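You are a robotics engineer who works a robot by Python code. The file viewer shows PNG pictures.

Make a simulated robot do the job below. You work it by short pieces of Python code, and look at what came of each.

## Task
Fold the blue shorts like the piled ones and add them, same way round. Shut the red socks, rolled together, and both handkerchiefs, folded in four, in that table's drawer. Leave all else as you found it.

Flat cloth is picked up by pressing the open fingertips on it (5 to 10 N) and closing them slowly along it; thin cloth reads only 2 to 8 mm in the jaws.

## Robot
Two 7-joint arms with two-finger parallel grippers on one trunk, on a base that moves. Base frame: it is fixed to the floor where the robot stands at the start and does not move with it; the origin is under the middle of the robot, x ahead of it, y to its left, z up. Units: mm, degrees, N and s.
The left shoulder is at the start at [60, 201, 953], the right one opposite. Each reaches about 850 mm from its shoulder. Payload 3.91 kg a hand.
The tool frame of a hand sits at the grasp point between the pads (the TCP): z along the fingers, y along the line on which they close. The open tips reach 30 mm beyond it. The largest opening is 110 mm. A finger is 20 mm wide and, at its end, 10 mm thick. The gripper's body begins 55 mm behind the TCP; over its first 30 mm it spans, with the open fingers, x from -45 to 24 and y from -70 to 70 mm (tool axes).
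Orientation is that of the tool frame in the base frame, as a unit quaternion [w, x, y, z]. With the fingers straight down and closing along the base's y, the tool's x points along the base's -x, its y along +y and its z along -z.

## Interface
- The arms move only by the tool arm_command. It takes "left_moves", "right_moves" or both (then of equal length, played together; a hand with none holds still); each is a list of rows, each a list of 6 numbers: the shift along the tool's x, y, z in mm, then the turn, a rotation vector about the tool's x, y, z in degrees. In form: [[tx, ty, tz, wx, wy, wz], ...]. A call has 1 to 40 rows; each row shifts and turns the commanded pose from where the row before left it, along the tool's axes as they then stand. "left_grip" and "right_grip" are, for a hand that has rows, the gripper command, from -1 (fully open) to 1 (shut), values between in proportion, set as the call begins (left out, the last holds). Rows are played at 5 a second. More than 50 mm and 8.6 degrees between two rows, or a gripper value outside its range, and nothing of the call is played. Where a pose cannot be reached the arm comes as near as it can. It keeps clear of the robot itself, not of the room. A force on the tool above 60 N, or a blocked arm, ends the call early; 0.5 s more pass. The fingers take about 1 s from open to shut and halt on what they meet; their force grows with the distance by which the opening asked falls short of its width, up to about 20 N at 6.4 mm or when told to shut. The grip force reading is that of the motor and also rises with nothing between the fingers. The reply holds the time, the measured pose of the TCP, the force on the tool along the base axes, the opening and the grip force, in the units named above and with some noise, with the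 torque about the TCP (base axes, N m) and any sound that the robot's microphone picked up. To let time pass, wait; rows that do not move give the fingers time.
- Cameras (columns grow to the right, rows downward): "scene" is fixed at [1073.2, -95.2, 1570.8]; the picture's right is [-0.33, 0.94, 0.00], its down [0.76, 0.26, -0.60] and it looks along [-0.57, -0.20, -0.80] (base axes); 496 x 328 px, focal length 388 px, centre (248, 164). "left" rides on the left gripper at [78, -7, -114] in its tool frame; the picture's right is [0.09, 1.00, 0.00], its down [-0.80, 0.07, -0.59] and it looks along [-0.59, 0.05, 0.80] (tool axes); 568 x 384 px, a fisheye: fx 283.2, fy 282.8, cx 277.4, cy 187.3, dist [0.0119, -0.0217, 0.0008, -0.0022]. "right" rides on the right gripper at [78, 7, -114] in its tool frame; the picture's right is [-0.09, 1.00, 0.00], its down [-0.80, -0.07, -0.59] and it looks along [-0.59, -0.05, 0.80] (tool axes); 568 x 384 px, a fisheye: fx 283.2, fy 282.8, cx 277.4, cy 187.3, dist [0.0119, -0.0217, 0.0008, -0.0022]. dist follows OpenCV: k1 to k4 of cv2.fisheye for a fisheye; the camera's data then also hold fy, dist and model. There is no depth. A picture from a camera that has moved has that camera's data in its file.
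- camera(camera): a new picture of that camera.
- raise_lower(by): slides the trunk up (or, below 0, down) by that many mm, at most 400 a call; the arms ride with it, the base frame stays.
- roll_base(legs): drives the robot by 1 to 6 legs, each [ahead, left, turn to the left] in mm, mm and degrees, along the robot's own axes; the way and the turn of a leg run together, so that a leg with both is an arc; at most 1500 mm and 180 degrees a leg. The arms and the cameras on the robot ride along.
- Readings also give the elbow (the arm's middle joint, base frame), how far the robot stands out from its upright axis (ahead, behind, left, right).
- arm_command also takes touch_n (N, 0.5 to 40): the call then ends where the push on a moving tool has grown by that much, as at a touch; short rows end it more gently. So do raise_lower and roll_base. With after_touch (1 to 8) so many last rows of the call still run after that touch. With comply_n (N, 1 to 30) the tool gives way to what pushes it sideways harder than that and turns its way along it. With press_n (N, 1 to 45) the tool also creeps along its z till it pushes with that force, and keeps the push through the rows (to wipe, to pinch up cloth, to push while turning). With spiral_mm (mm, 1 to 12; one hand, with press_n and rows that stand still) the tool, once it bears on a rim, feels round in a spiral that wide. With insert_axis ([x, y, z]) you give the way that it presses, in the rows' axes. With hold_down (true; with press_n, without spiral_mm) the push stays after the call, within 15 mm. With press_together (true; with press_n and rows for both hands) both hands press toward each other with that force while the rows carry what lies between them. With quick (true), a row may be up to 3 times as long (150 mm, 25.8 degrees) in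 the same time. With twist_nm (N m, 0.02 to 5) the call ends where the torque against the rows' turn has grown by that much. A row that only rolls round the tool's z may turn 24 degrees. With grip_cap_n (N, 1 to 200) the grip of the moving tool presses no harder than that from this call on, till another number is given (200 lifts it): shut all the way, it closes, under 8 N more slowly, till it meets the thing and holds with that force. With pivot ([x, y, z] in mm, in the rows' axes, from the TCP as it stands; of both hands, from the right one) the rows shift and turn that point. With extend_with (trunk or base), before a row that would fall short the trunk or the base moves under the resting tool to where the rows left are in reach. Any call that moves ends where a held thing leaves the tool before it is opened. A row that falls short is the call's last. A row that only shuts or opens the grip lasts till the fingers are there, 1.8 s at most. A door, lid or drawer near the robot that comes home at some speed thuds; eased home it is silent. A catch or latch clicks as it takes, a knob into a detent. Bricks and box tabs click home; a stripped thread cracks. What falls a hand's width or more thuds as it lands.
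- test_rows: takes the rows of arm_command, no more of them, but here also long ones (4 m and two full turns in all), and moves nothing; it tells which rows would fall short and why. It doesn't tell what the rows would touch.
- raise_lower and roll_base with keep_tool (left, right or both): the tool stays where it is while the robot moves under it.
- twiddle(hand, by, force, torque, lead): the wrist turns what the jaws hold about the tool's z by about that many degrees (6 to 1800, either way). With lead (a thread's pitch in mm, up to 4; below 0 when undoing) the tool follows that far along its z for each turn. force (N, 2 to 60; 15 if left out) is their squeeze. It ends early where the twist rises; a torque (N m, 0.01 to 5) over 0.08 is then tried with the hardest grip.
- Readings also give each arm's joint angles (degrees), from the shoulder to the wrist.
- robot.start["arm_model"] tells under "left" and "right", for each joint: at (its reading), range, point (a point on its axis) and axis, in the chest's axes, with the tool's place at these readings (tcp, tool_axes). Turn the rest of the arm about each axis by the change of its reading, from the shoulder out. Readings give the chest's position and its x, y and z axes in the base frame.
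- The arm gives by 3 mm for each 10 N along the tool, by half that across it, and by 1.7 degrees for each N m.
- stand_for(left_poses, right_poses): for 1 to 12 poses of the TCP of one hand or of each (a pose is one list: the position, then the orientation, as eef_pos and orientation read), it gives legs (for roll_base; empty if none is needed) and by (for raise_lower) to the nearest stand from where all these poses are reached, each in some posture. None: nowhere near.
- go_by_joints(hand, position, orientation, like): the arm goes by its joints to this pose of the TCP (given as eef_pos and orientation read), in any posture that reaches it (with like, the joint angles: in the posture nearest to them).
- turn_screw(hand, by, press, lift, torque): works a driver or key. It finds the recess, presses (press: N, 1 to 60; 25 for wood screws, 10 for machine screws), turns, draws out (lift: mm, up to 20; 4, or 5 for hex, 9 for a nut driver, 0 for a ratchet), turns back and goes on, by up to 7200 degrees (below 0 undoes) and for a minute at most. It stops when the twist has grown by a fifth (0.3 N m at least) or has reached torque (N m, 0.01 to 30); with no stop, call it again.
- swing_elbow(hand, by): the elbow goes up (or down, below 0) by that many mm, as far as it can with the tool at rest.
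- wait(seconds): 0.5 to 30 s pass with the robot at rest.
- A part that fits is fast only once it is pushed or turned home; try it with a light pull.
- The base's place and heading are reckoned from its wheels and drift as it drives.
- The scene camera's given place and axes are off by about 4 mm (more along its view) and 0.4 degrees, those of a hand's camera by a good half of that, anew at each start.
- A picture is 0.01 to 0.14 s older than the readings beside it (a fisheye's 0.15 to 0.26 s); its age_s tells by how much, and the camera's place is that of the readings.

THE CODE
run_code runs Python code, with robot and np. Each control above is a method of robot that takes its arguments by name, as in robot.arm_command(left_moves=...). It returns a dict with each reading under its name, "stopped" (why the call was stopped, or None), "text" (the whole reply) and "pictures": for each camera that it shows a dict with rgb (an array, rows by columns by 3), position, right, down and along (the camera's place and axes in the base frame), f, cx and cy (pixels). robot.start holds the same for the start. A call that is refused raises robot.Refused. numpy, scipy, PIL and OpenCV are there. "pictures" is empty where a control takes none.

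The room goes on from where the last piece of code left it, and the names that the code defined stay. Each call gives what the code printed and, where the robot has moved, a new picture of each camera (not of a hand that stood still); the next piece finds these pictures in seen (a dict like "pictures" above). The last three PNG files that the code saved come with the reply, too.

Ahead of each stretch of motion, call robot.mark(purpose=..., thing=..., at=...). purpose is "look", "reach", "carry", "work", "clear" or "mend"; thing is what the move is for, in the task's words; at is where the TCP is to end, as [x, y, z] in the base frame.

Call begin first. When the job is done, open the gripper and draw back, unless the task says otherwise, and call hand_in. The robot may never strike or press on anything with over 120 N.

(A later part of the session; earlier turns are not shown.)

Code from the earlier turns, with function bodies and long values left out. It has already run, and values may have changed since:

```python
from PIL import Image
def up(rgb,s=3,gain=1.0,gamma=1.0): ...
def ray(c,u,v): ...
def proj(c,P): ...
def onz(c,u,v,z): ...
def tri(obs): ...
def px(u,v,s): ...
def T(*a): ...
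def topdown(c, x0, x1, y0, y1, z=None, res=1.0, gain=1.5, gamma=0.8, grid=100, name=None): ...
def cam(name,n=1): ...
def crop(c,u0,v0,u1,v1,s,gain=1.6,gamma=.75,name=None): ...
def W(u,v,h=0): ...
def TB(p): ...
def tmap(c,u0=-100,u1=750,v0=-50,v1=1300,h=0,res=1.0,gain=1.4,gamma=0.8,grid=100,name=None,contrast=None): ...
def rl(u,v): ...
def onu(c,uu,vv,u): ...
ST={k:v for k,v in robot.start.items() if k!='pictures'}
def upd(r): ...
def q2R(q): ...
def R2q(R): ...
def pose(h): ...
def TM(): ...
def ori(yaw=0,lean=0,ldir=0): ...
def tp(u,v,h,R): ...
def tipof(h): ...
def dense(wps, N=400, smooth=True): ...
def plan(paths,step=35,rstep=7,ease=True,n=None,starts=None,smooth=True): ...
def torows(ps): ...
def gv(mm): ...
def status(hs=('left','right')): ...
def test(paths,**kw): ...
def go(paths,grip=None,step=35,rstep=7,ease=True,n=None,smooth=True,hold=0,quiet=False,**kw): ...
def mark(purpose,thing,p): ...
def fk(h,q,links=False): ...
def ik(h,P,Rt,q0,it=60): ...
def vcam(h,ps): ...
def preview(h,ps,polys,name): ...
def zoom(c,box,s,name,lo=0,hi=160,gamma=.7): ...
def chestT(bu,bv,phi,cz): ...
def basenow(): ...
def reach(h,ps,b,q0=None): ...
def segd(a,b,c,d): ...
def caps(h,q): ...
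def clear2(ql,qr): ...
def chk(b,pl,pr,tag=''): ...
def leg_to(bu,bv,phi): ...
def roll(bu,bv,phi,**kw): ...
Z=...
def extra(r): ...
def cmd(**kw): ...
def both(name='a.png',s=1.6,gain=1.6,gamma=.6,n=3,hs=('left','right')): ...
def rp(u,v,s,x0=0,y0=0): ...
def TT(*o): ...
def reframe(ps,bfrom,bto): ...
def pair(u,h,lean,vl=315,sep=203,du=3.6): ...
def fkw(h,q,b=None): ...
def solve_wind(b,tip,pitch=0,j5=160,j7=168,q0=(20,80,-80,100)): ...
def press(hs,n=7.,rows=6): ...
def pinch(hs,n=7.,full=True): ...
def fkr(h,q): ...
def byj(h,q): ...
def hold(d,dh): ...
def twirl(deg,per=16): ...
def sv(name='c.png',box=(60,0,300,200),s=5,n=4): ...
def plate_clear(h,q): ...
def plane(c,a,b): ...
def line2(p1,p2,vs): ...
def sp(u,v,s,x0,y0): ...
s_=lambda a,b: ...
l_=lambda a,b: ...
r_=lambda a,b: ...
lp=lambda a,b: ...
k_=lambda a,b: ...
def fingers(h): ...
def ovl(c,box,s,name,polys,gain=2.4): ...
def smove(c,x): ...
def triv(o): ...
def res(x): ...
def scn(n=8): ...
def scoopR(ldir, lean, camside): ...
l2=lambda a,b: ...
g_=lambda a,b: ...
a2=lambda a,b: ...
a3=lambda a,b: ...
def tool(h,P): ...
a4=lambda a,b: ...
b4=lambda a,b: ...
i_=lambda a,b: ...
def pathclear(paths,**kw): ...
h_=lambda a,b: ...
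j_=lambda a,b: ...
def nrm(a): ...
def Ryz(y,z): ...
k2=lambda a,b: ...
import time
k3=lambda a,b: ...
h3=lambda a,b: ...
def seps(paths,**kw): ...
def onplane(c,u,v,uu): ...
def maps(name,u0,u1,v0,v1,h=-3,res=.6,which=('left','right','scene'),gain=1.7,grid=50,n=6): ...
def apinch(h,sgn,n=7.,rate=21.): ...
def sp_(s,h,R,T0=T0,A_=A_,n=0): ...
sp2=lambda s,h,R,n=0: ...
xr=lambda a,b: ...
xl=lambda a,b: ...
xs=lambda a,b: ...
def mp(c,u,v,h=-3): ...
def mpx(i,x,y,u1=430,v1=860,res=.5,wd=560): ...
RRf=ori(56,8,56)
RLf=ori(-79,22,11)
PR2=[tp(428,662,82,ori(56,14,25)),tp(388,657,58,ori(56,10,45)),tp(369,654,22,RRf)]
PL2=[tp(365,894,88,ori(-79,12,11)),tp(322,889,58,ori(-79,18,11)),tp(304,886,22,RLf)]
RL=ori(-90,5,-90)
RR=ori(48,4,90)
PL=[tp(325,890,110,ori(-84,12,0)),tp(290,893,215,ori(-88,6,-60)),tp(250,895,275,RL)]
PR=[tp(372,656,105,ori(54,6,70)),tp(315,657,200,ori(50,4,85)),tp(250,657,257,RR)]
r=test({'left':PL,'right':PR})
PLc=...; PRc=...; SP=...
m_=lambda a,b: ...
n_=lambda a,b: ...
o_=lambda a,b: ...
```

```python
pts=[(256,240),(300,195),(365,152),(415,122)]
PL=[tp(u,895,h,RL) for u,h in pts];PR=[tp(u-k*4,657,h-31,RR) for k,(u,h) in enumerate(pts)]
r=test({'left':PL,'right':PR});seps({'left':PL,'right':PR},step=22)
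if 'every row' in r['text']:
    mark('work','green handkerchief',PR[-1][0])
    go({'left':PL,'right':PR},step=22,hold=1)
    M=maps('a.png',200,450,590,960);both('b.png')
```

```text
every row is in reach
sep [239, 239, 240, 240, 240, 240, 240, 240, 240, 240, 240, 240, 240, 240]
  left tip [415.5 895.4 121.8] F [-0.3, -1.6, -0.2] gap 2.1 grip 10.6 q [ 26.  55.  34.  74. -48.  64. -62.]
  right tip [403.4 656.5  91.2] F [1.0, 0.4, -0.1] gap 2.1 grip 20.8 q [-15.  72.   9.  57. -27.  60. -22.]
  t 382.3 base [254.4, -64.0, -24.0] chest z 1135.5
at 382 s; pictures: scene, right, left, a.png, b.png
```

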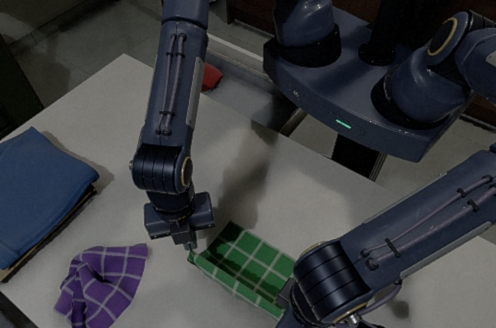

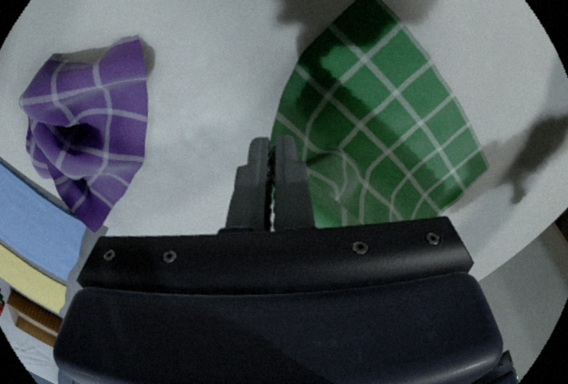

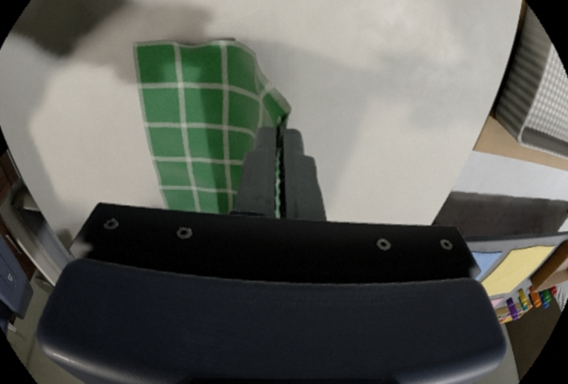

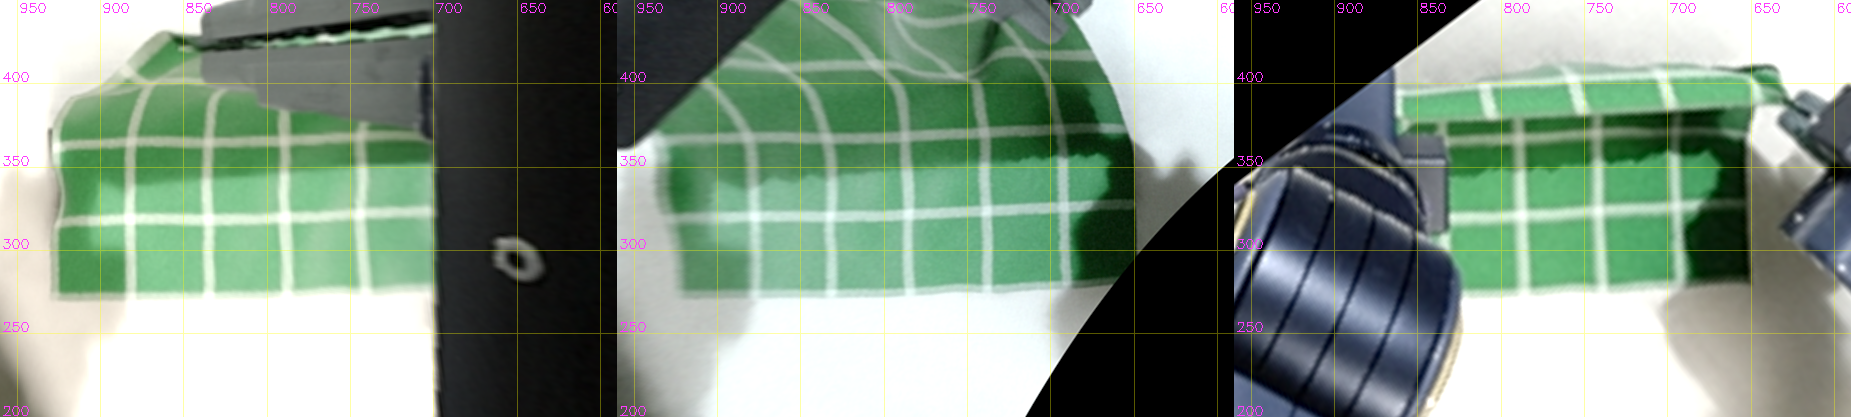

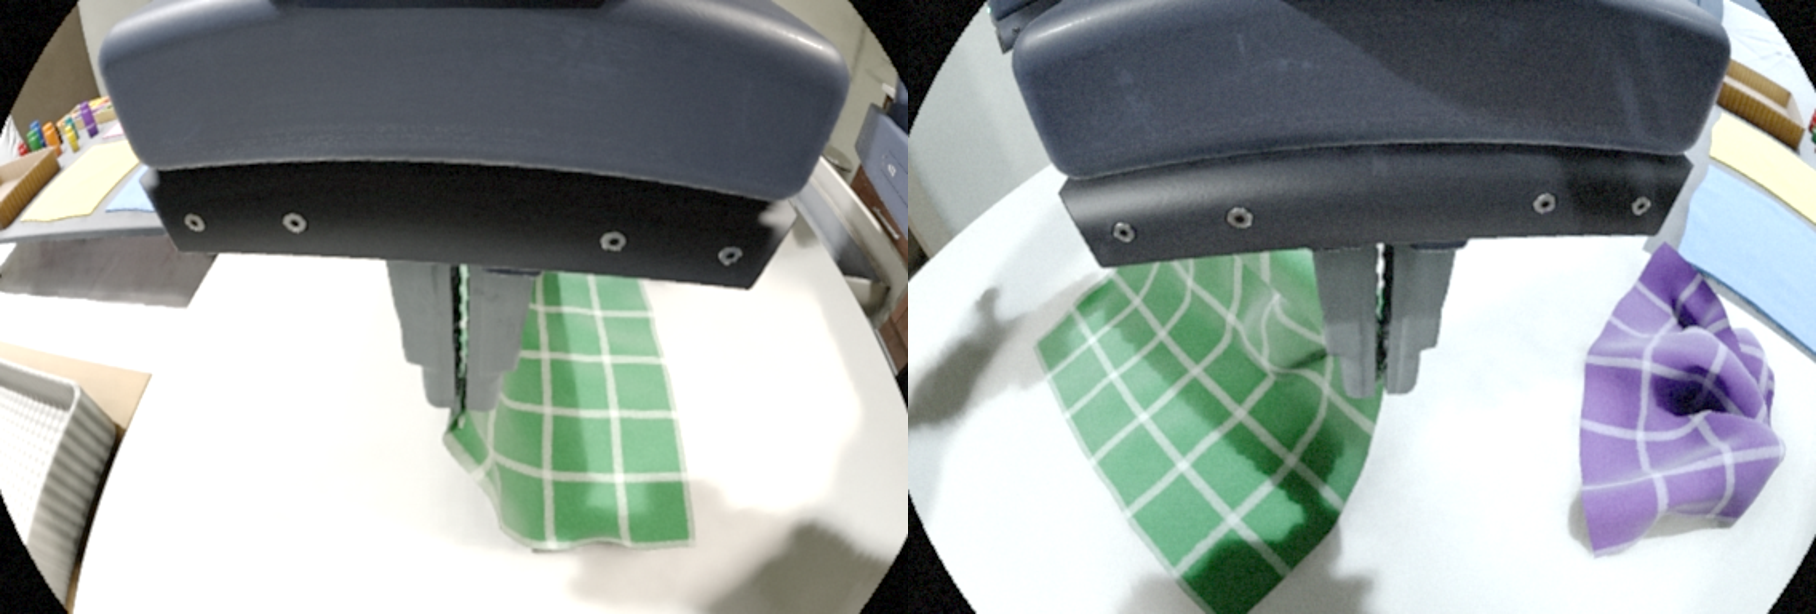

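```python
RRf=ori(50,8,50);RLf=ori(-88,22,2)
PR=[tp(398,672,78,ori(48,4,60)),tp(364,680,52,ori(49,6,52)),tp(337,681,21,RRf)]
PL=[tp(388,910,104,ori(-89,8,-30)),tp(343,918,64,ori(-88,16,0)),tp(308,919,21,RLf)]
r=test({'left':PL,'right':PR});seps({'left':PL,'right':PR},step=20)
if 'every row' in r['text']:
    mark('work','green handkerchief',PR[-1][0])
    go({'left':PL,'right':PR},step=20,hold=1)
    M=maps('a.png',220,480,600,970);sv('c.png',(170,200,350,328),6)
```

```text
every row is in reach
sep [241, 241, 240, 240, 239, 239, 239, 239, 240, 240, 240]
  left tip [308.2 918.8  21.2] F [-0.5, -1.2, -0.4] gap 2.1 grip 10.8 q [  25.   49.   13.  118. -124.   28.   17.]
  right tip [337.3 680.9  21.4] F [0.6, -0.3, -0.2] gap 2.1 grip 19.6 q [-17.  70.   5.  79. -34.  36. -11.]
  t 384.9 base [254.5, -64.0, -24.0] chest z 1134.4
at 385 s; pictures: scene, right, left, a.png, c.png
```

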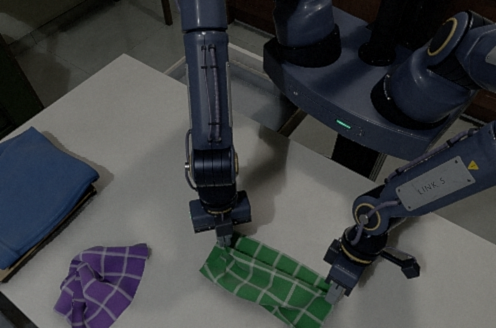

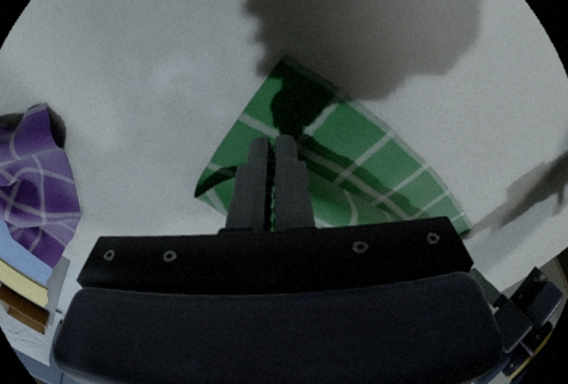

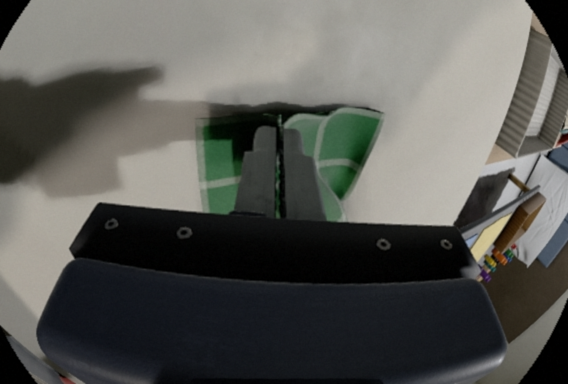

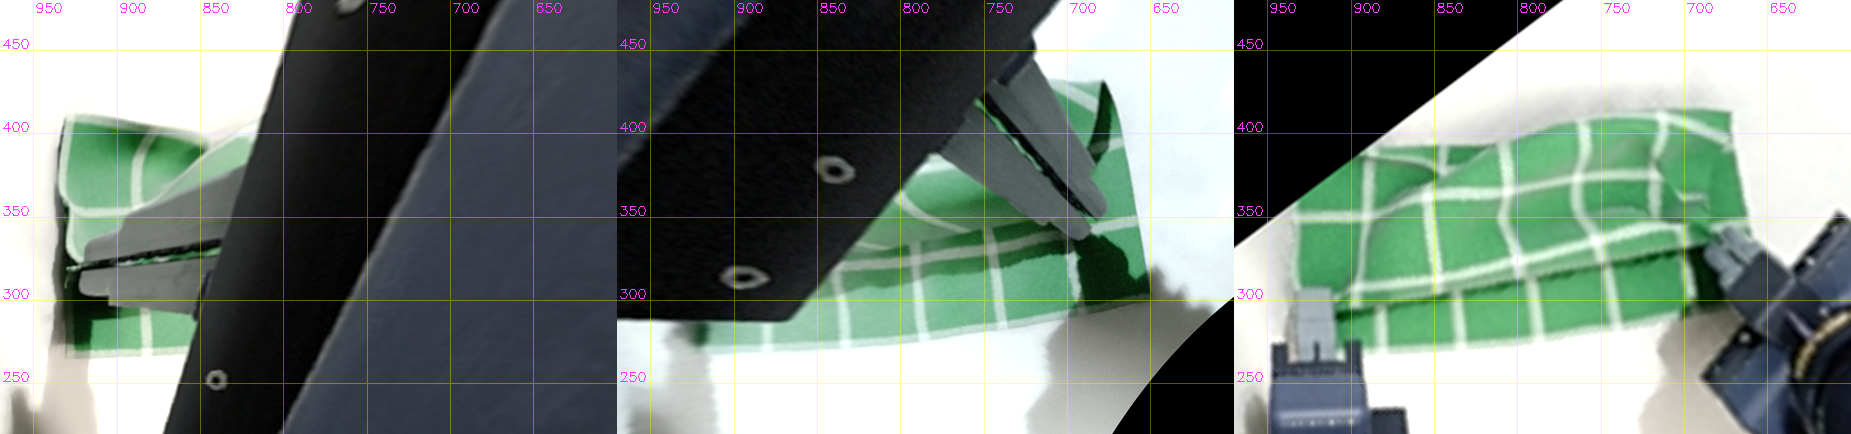

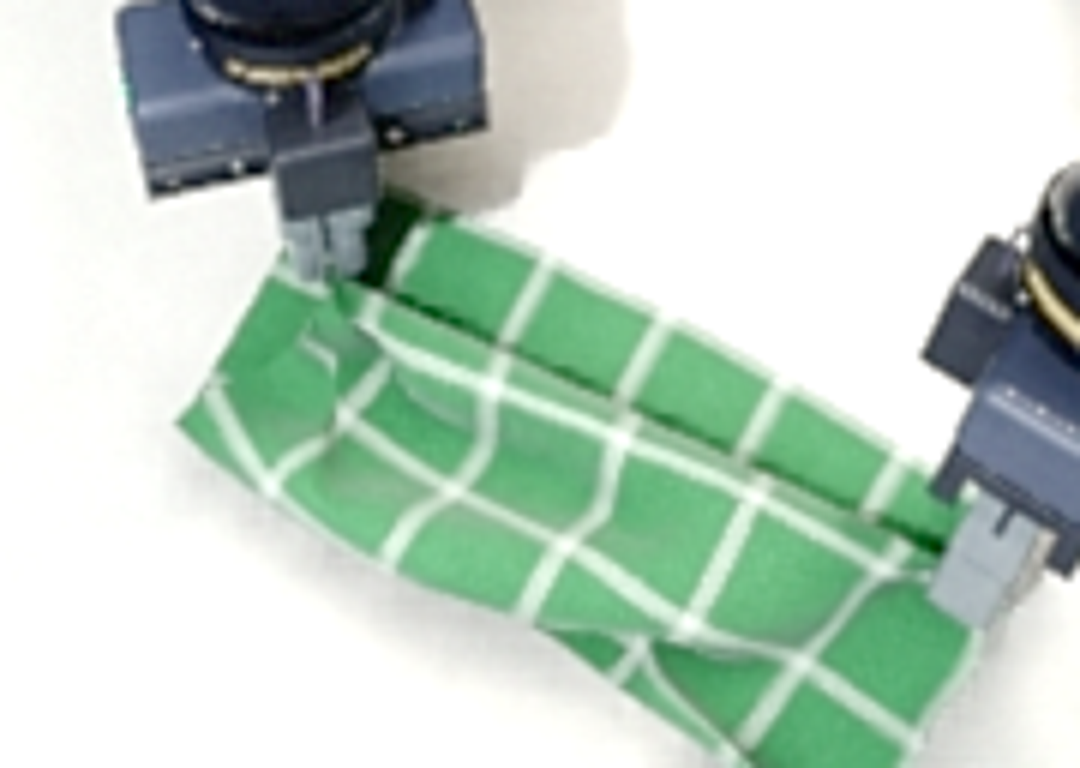

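```python
mark('clear','green handkerchief',tp(320,670,90,RRf)[0])
cmd(left_moves=[Z]*3,right_moves=[Z]*3,left_grip=gv(40),right_grip=gv(40))
PR=[tp(333,678,50,RRf),tp(315,650,100,ori(60,10,60))]
PL=[tp(298,920,48,RLf),tp(305,935,100,ori(-88,10,-60))]
go({'left':PL,'right':PR},step=25)
M=maps('a.png',220,480,600,970);sv('c.png',(170,200,350,328),6);both('b.png')
```

```text
left tip [304.6 934.7 100.1] F [0.0, -0.2, -0.3] gap 40.3 grip 0.1 q [ 38.  39.  29. 106. -48.  38. -59.]
  right tip [314.8 649.6 100. ] F [0.8, -1.0, -0.4] gap 40.3 grip 0.0 q [-12.  56.  11.  89. -34.  40. -24.]
  t 388.1 base [254.5, -64.0, -24.0] chest z 1135.8
at 388 s; pictures: scene, right, left, a.png, c.png, b.png
```

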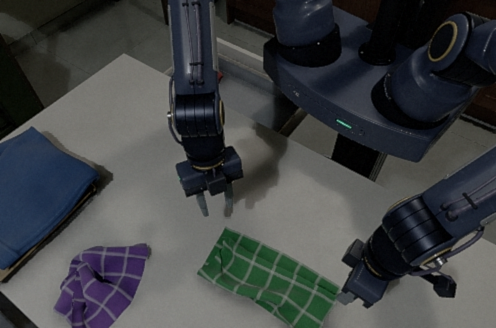

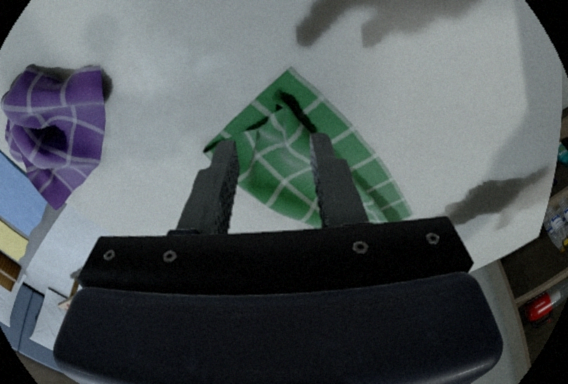

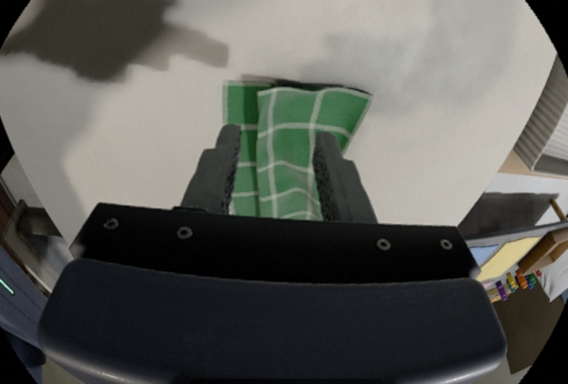

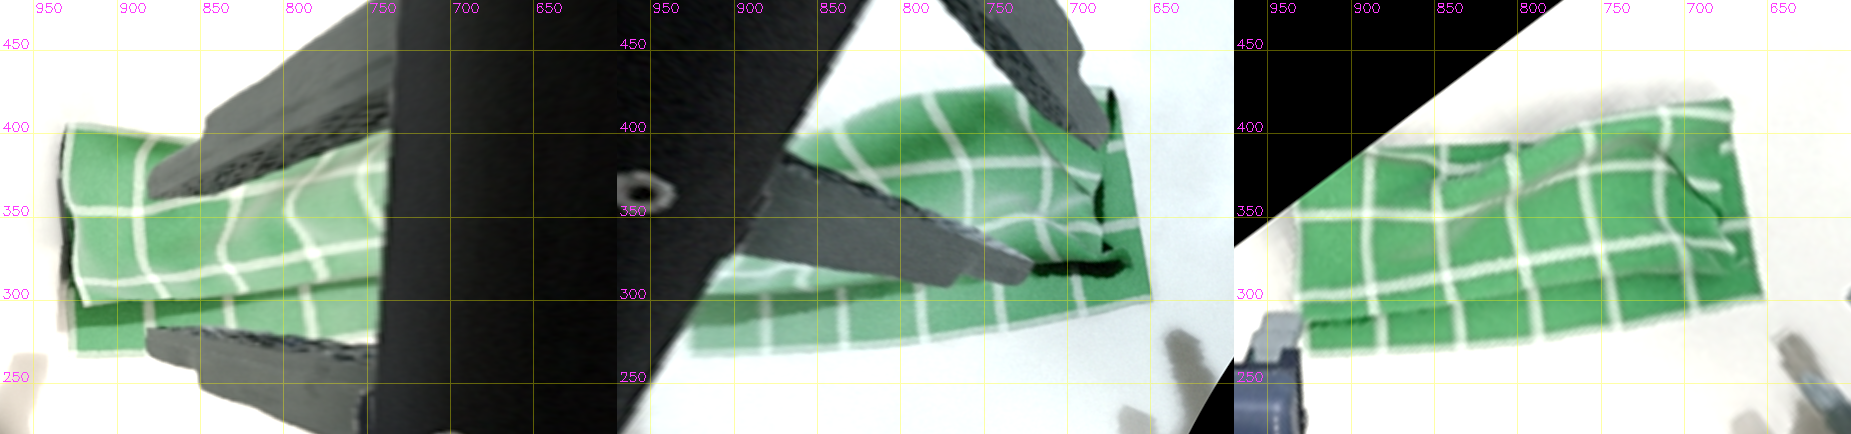

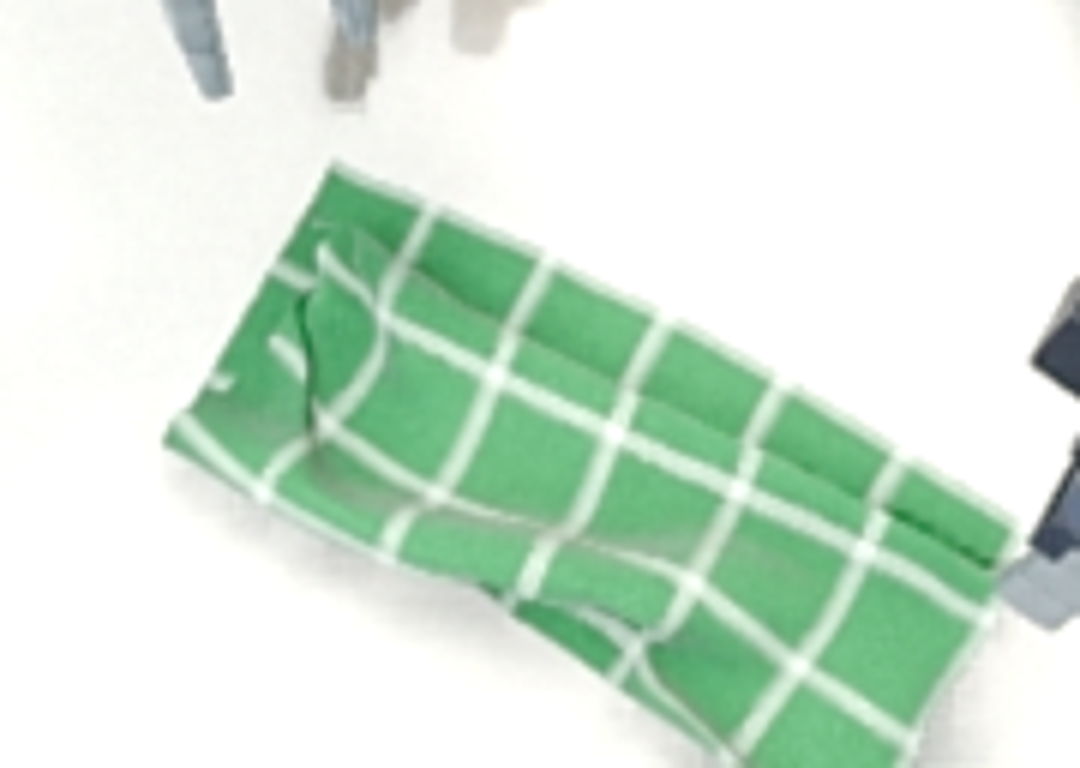

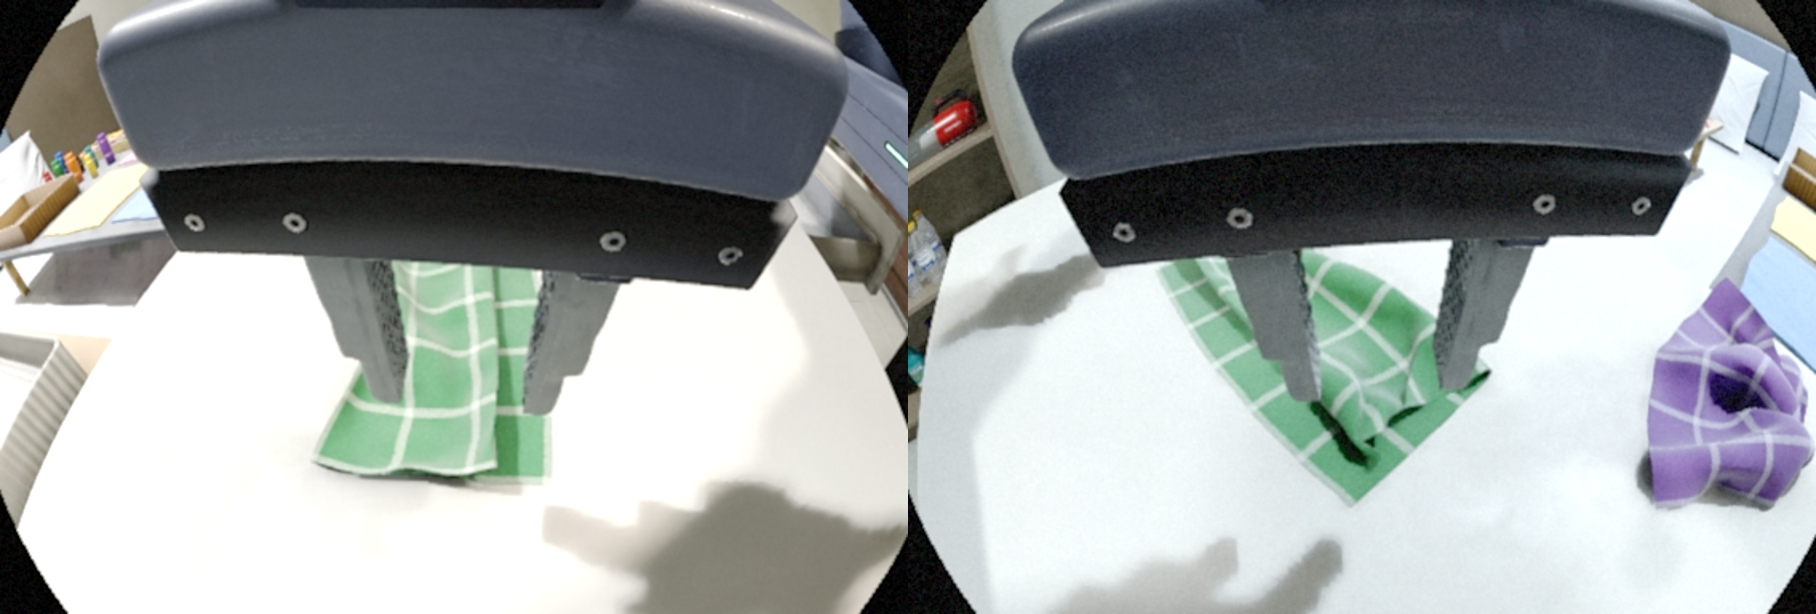

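```python
RC=ori(0,0);RD=ori(11,0)
PL=[tp(285,928,50,ori(-35,4,-60)),tp(276,923,12,RC)]
PR=[tp(309,655,50,ori(28,4,60)),tp(306,658,12,RD)]
r=test({'left':PL,'right':PR});m=pathclear({'left':PL,'right':PR})
if 'every row' in r['text'] and m>15:
    mark('mend','green handkerchief',PL[-1][0])
    go({'left':PL,'right':PR},grip={'left':30,'right':30},step=25,rstep=8.3)
    cl=cam('left',5);cr=cam('right',6)
    ims=[]
    for c in (cl,cr):
        zoom(c,(190,150,400,340),4,'t.png',hi=120);ims.append(np.array(Image.open('t.png')))
    Image.fromarray(np.hstack(ims)).save('b.png')
    ims=[tmap(cl,230,340,870,970,h=-3,res=.2,grid=20,gain=1.7),tmap(cr,260,370,610,710,h=-3,res=.2,grid=20,gain=1.7)]
    Image.fromarray(np.hstack(ims)).save('a.png')
```

```text
every row is in reach
clear min 97 end 97 {'left': array([ 10.,  50.,  -6., 106., -39.,  25.,  30.]), 'right': array([-24.,  71.,  -5.,  80., -22.,  39.,  21.])}
  left tip [276.2 923.6  11.4] F [-0.6, 0.1, 0.0] gap 30.2 grip 0.1 q [  9.  50.  -6. 106. -40.  25.  31.]
  right tip [306.3 658.3  11.5] F [0.3, -1.1, -0.1] gap 30.2 grip 0.0 q [-24.  70.  -6.  81. -22.  38.  22.]
  t 390.9 base [254.5, -64.0, -24.0] chest z 1134.8
at 391 s; pictures: scene, right, left, t.png, b.png, a.png
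```

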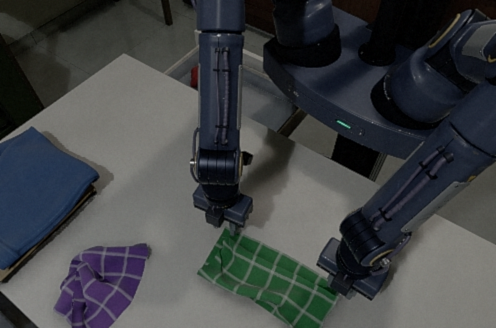

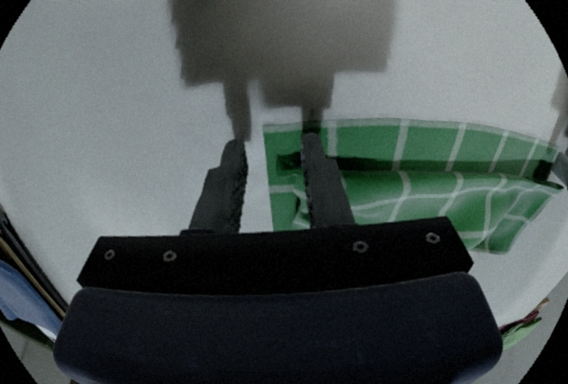

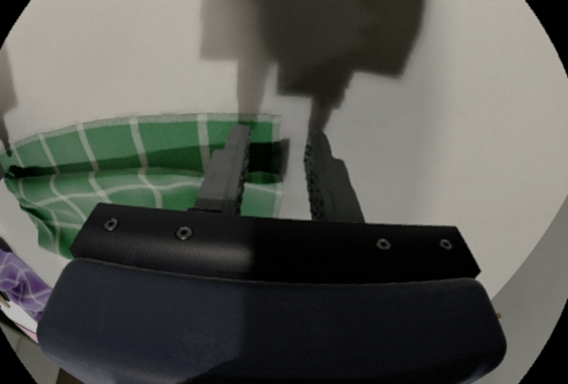

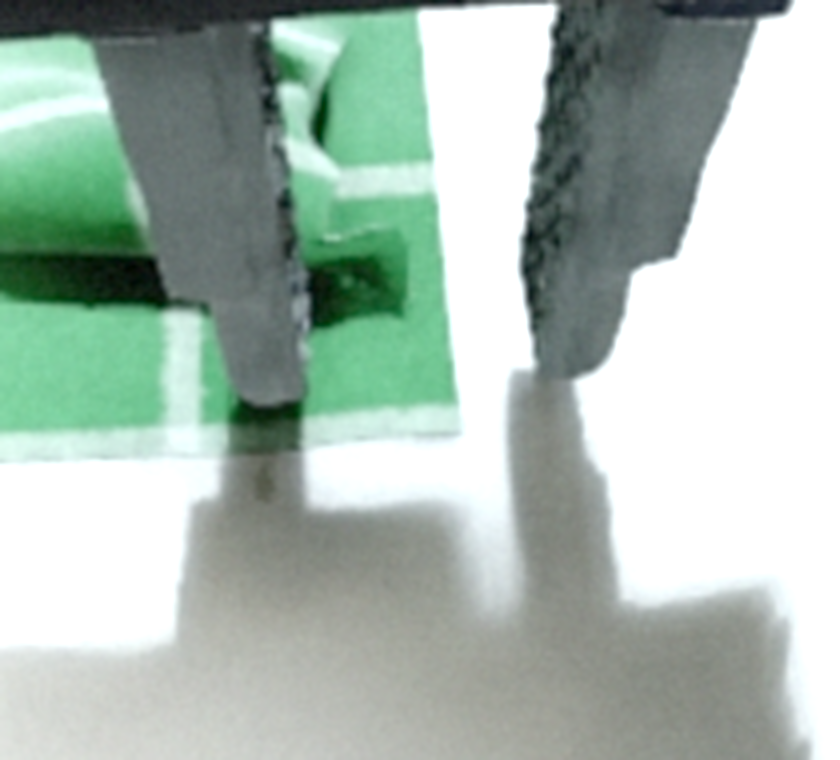

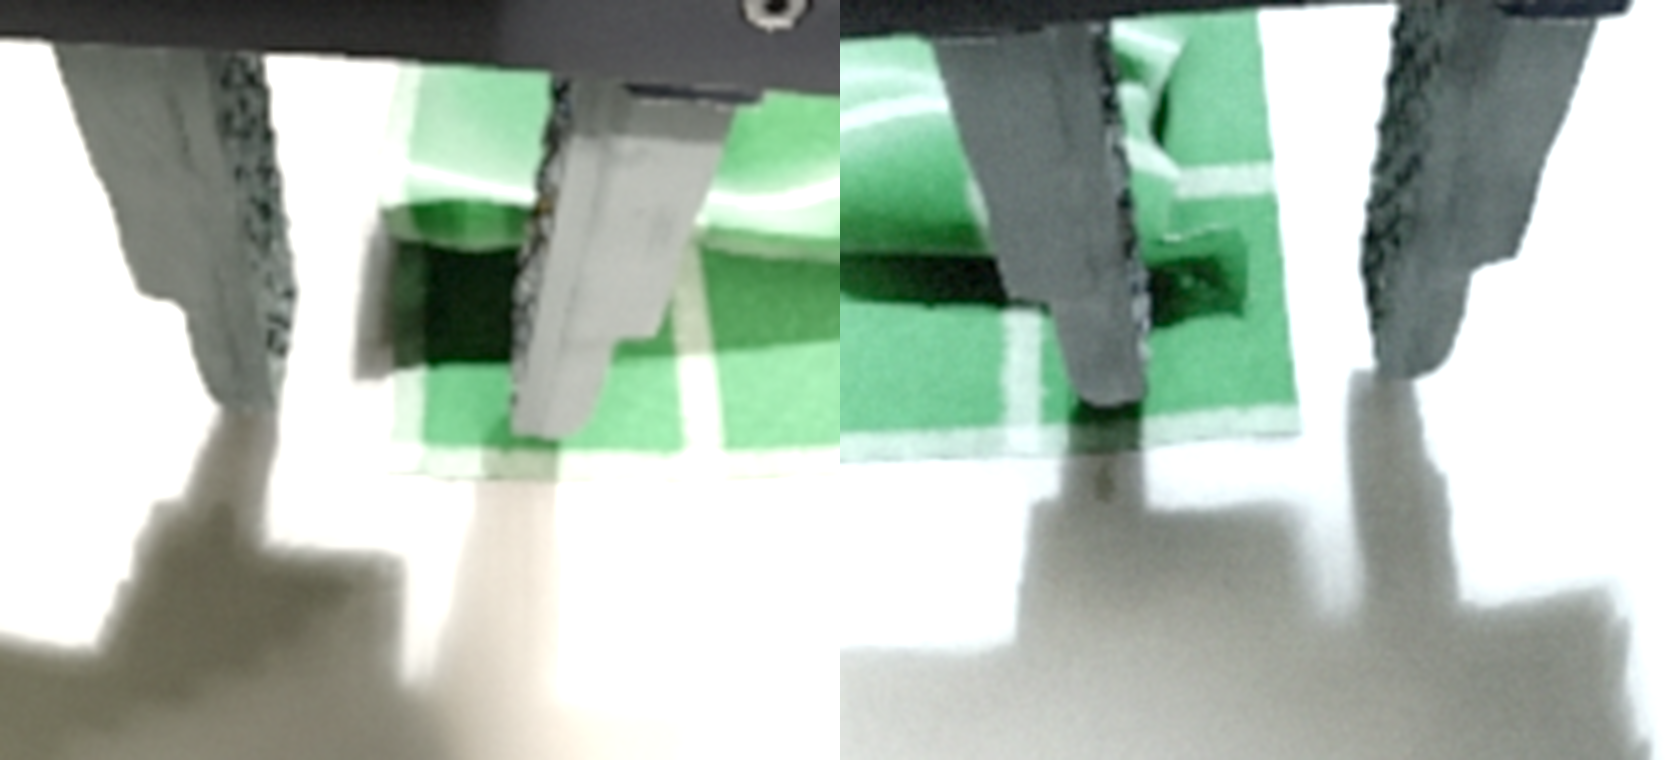

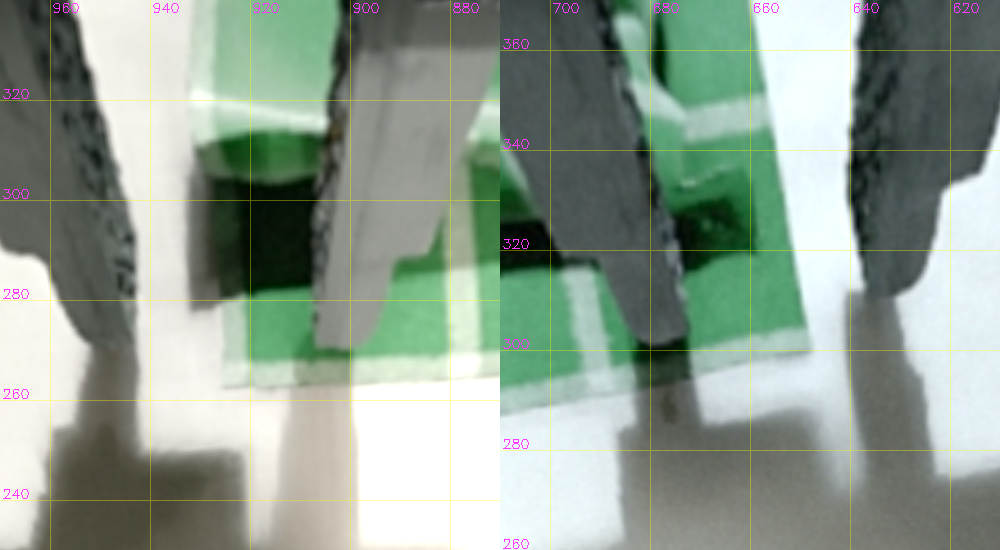

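```python
status()
```

```text
left tip [276.2 923.6  11.4] F [-0.6, 0.1, 0.0] gap 30.2 grip 0.1 q [  9.  50.  -6. 106. -40.  25.  31.]
  right tip [306.3 658.3  11.5] F [0.3, -1.1, -0.1] gap 30.2 grip 0.0 q [-24.  70.  -6.  81. -22.  38.  22.]
  t 390.9 base [254.5, -64.0, -24.0] chest z 1134.8
at 391 s; pictures: none, as the robot has not moved
```

```python
both('a.png')
cs=maps('b.png',220,480,600,980,res=.7)
sv('c.png',box=(60,0,340,220),s=4)
```

```text
at 391 s; pictures: a.png, b.png, c.png
```

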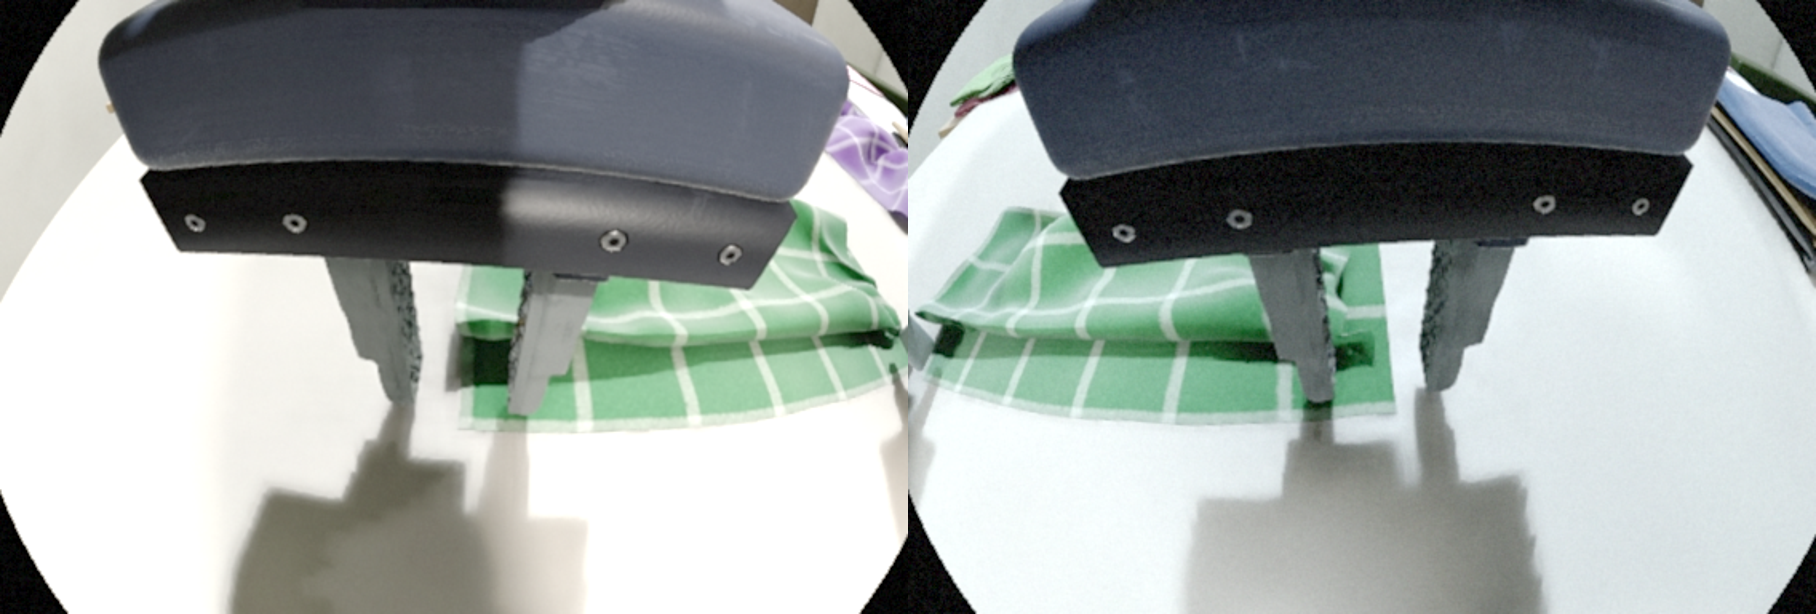

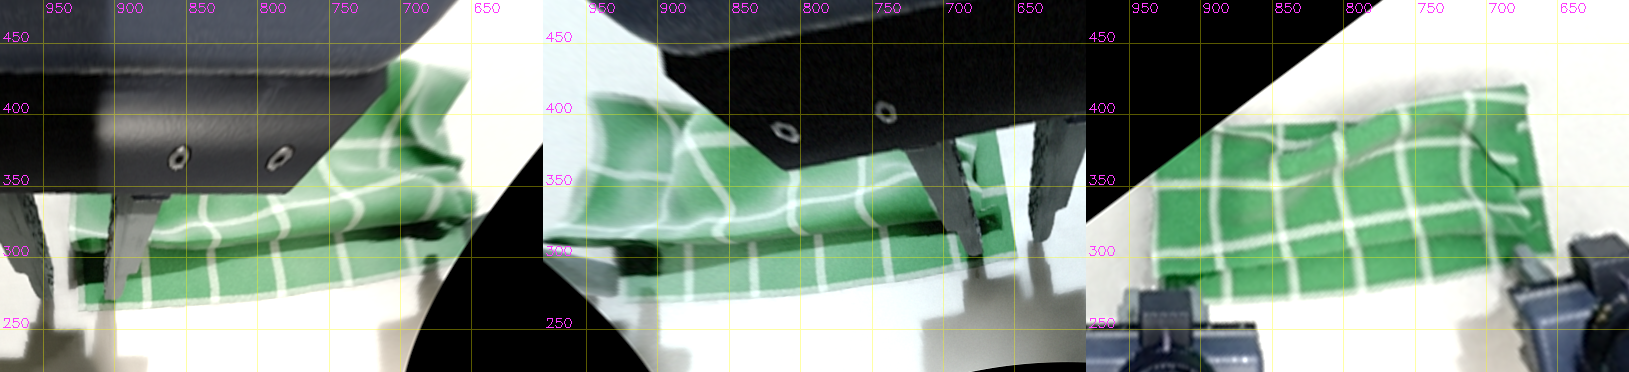

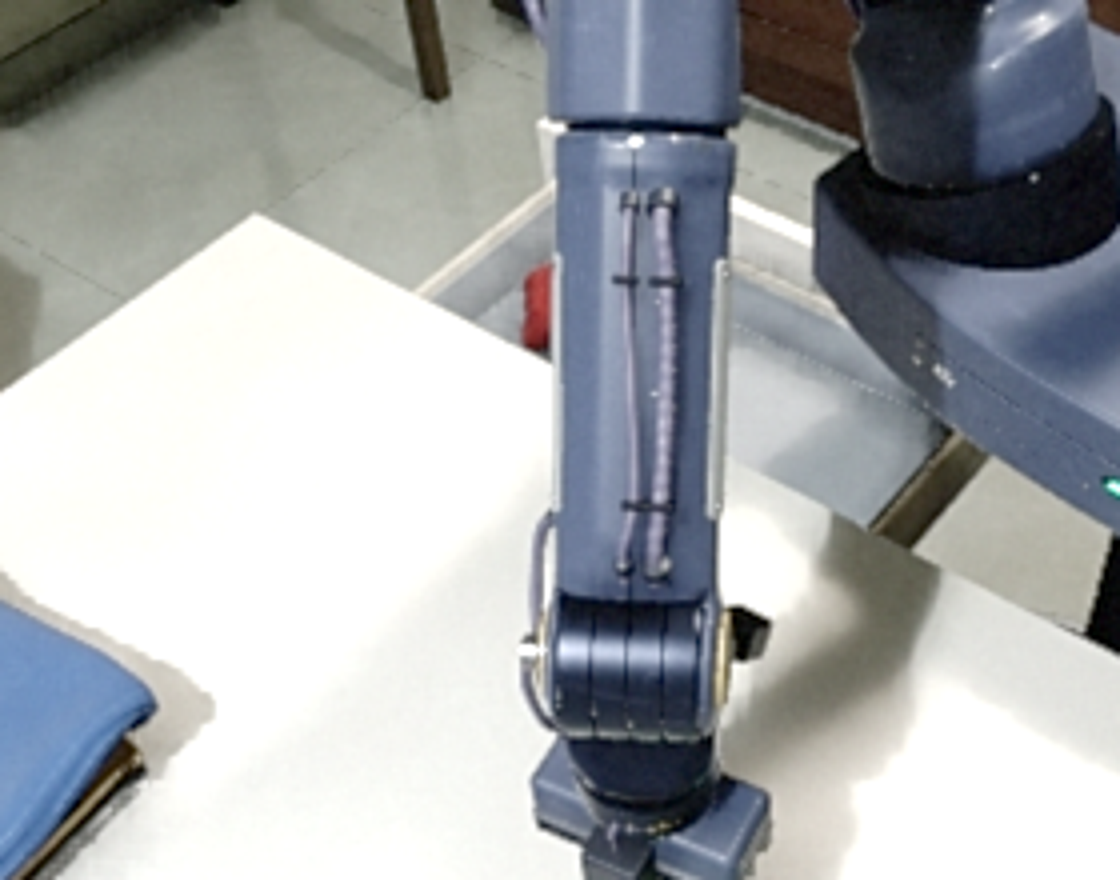

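```python
RC=ori(0,0);RD=ori(11,0)
mark('reach','green handkerchief',tp(274,920,2,RC)[0])
go({'left':[tp(274,920,1.5,RC)],'right':[tp(306,658.5,1.5,RD)]},n=3)
press(['left','right'],n=5,rows=4)
both('a.png')
```

```text
left tip [274.  920.3   1.6] F [-0.1, 0.6, -0.2] gap 30.2 grip 0.2 q [  9.  51.  -6. 106. -40.  23.  32.]
  right tip [305.2 658.3   1.6] F [0.3, -1.0, 0.1] gap 30.2 grip 0.0 q [-24.  72.  -6.  81. -22.  37.  22.]
  t 392.0 base [254.5, -64.0, -24.0] chest z 1134.8
  left tip [273.8 920.   -3. ] F [-0.1, 0.2, 4.7] gap 30.2 grip 0.1 q [  9.  52.  -7. 106. -40.  22.  32.]
  right tip [305.3 658.6  -2.8] F [-1.1, -1.3, 6.2] gap 30.2 grip 0.2 q [-24.  72.  -6.  81. -22.  37.  22.]
  t 393.0 base [254.4, -64.0, -24.0] chest z 1135.0
at 393 s; pictures: scene, right, left, a.png
```

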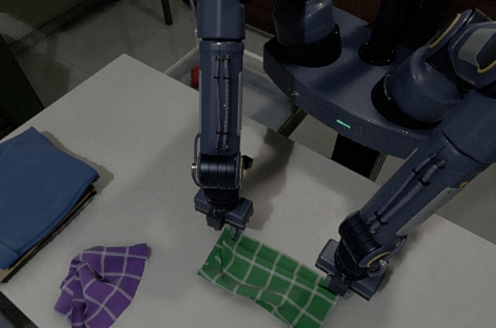

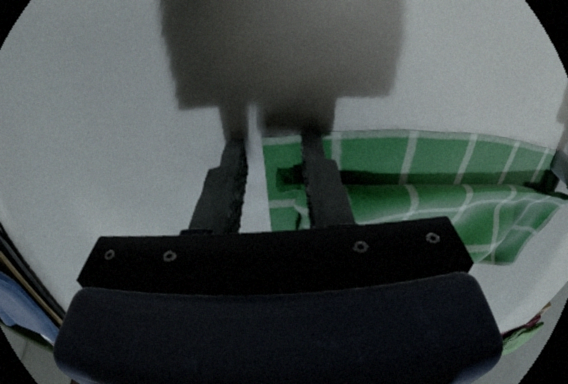

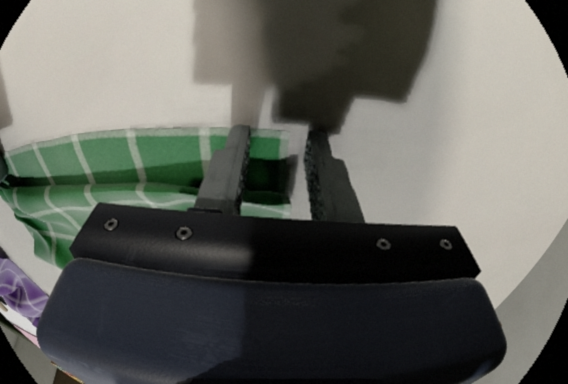

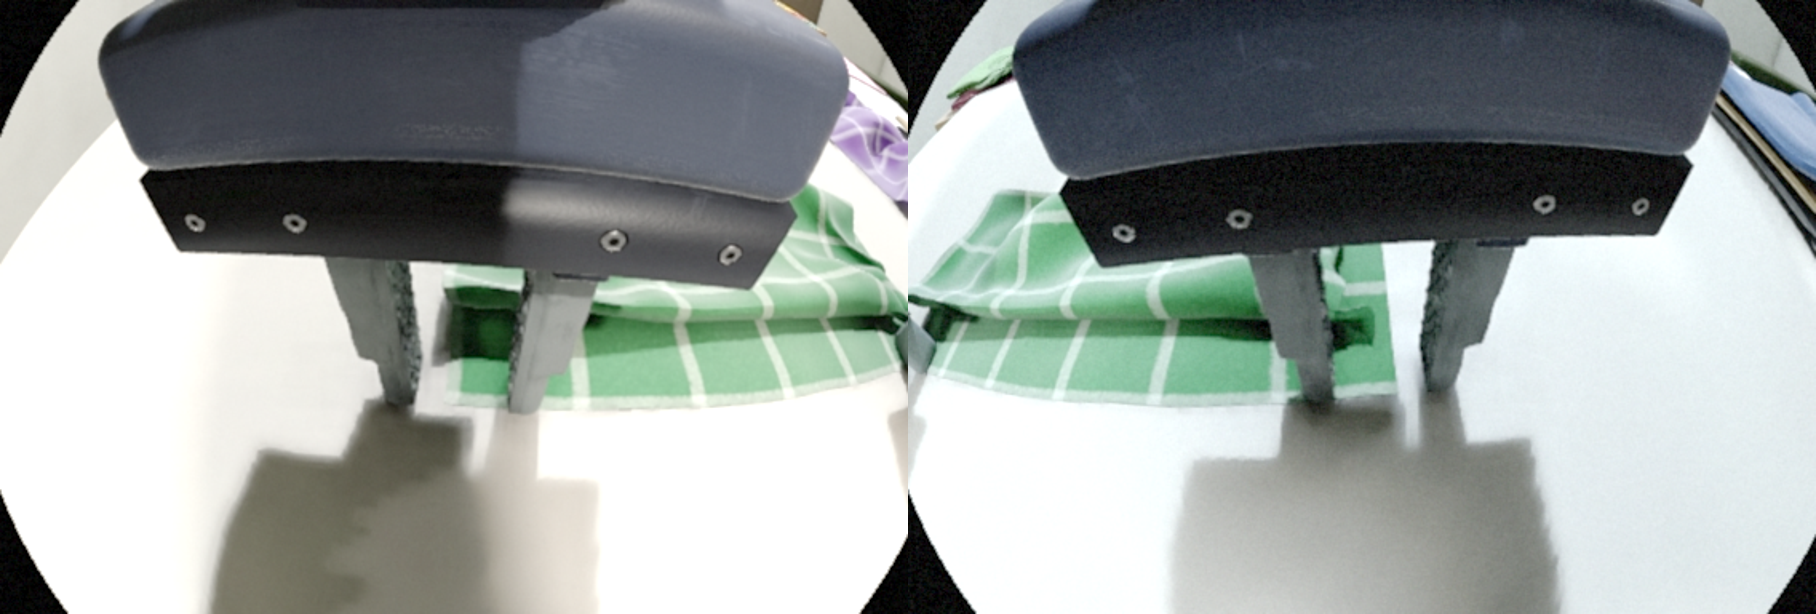

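```python
def apinch2(sg,n=7.,rate=21.):
    hs=list(sg);g=np.mean([ST[h+'_finger_gap'] for h in hs]);N=max(2,int(round((g-3)/rate*5)))
    a={}
    for h in hs:
        d=(ST[h+'_finger_gap']-3)/2
        a[h+'_moves']=[[0,sg[h]*d/N,0,0,0,0]]*N+[Z]*2;a[h+'_grip']=1
    cmd(**a,press_n=n,grip_cap_n=7.8);status(hs)
mark('work','green handkerchief',pose('left')[0])
apinch2({'left':-1,'right':1})
both('a.png')
```

```text
left tip [274.8 905.3  -2.8] F [-0.4, -0.5, 7.1] gap 0.0 grip 4.8 q [  7.  53.  -7. 106. -40.  22.  34.]
  right tip [304.1 672.4  -2.8] F [0.1, -0.5, 5.6] gap 1.8 grip 20.2 q [-25.  73.  -6.  80. -21.  37.  23.]
  t 395.1 base [254.5, -64.0, -24.0] chest z 1134.8
at 395 s; pictures: scene, right, left, a.png
```

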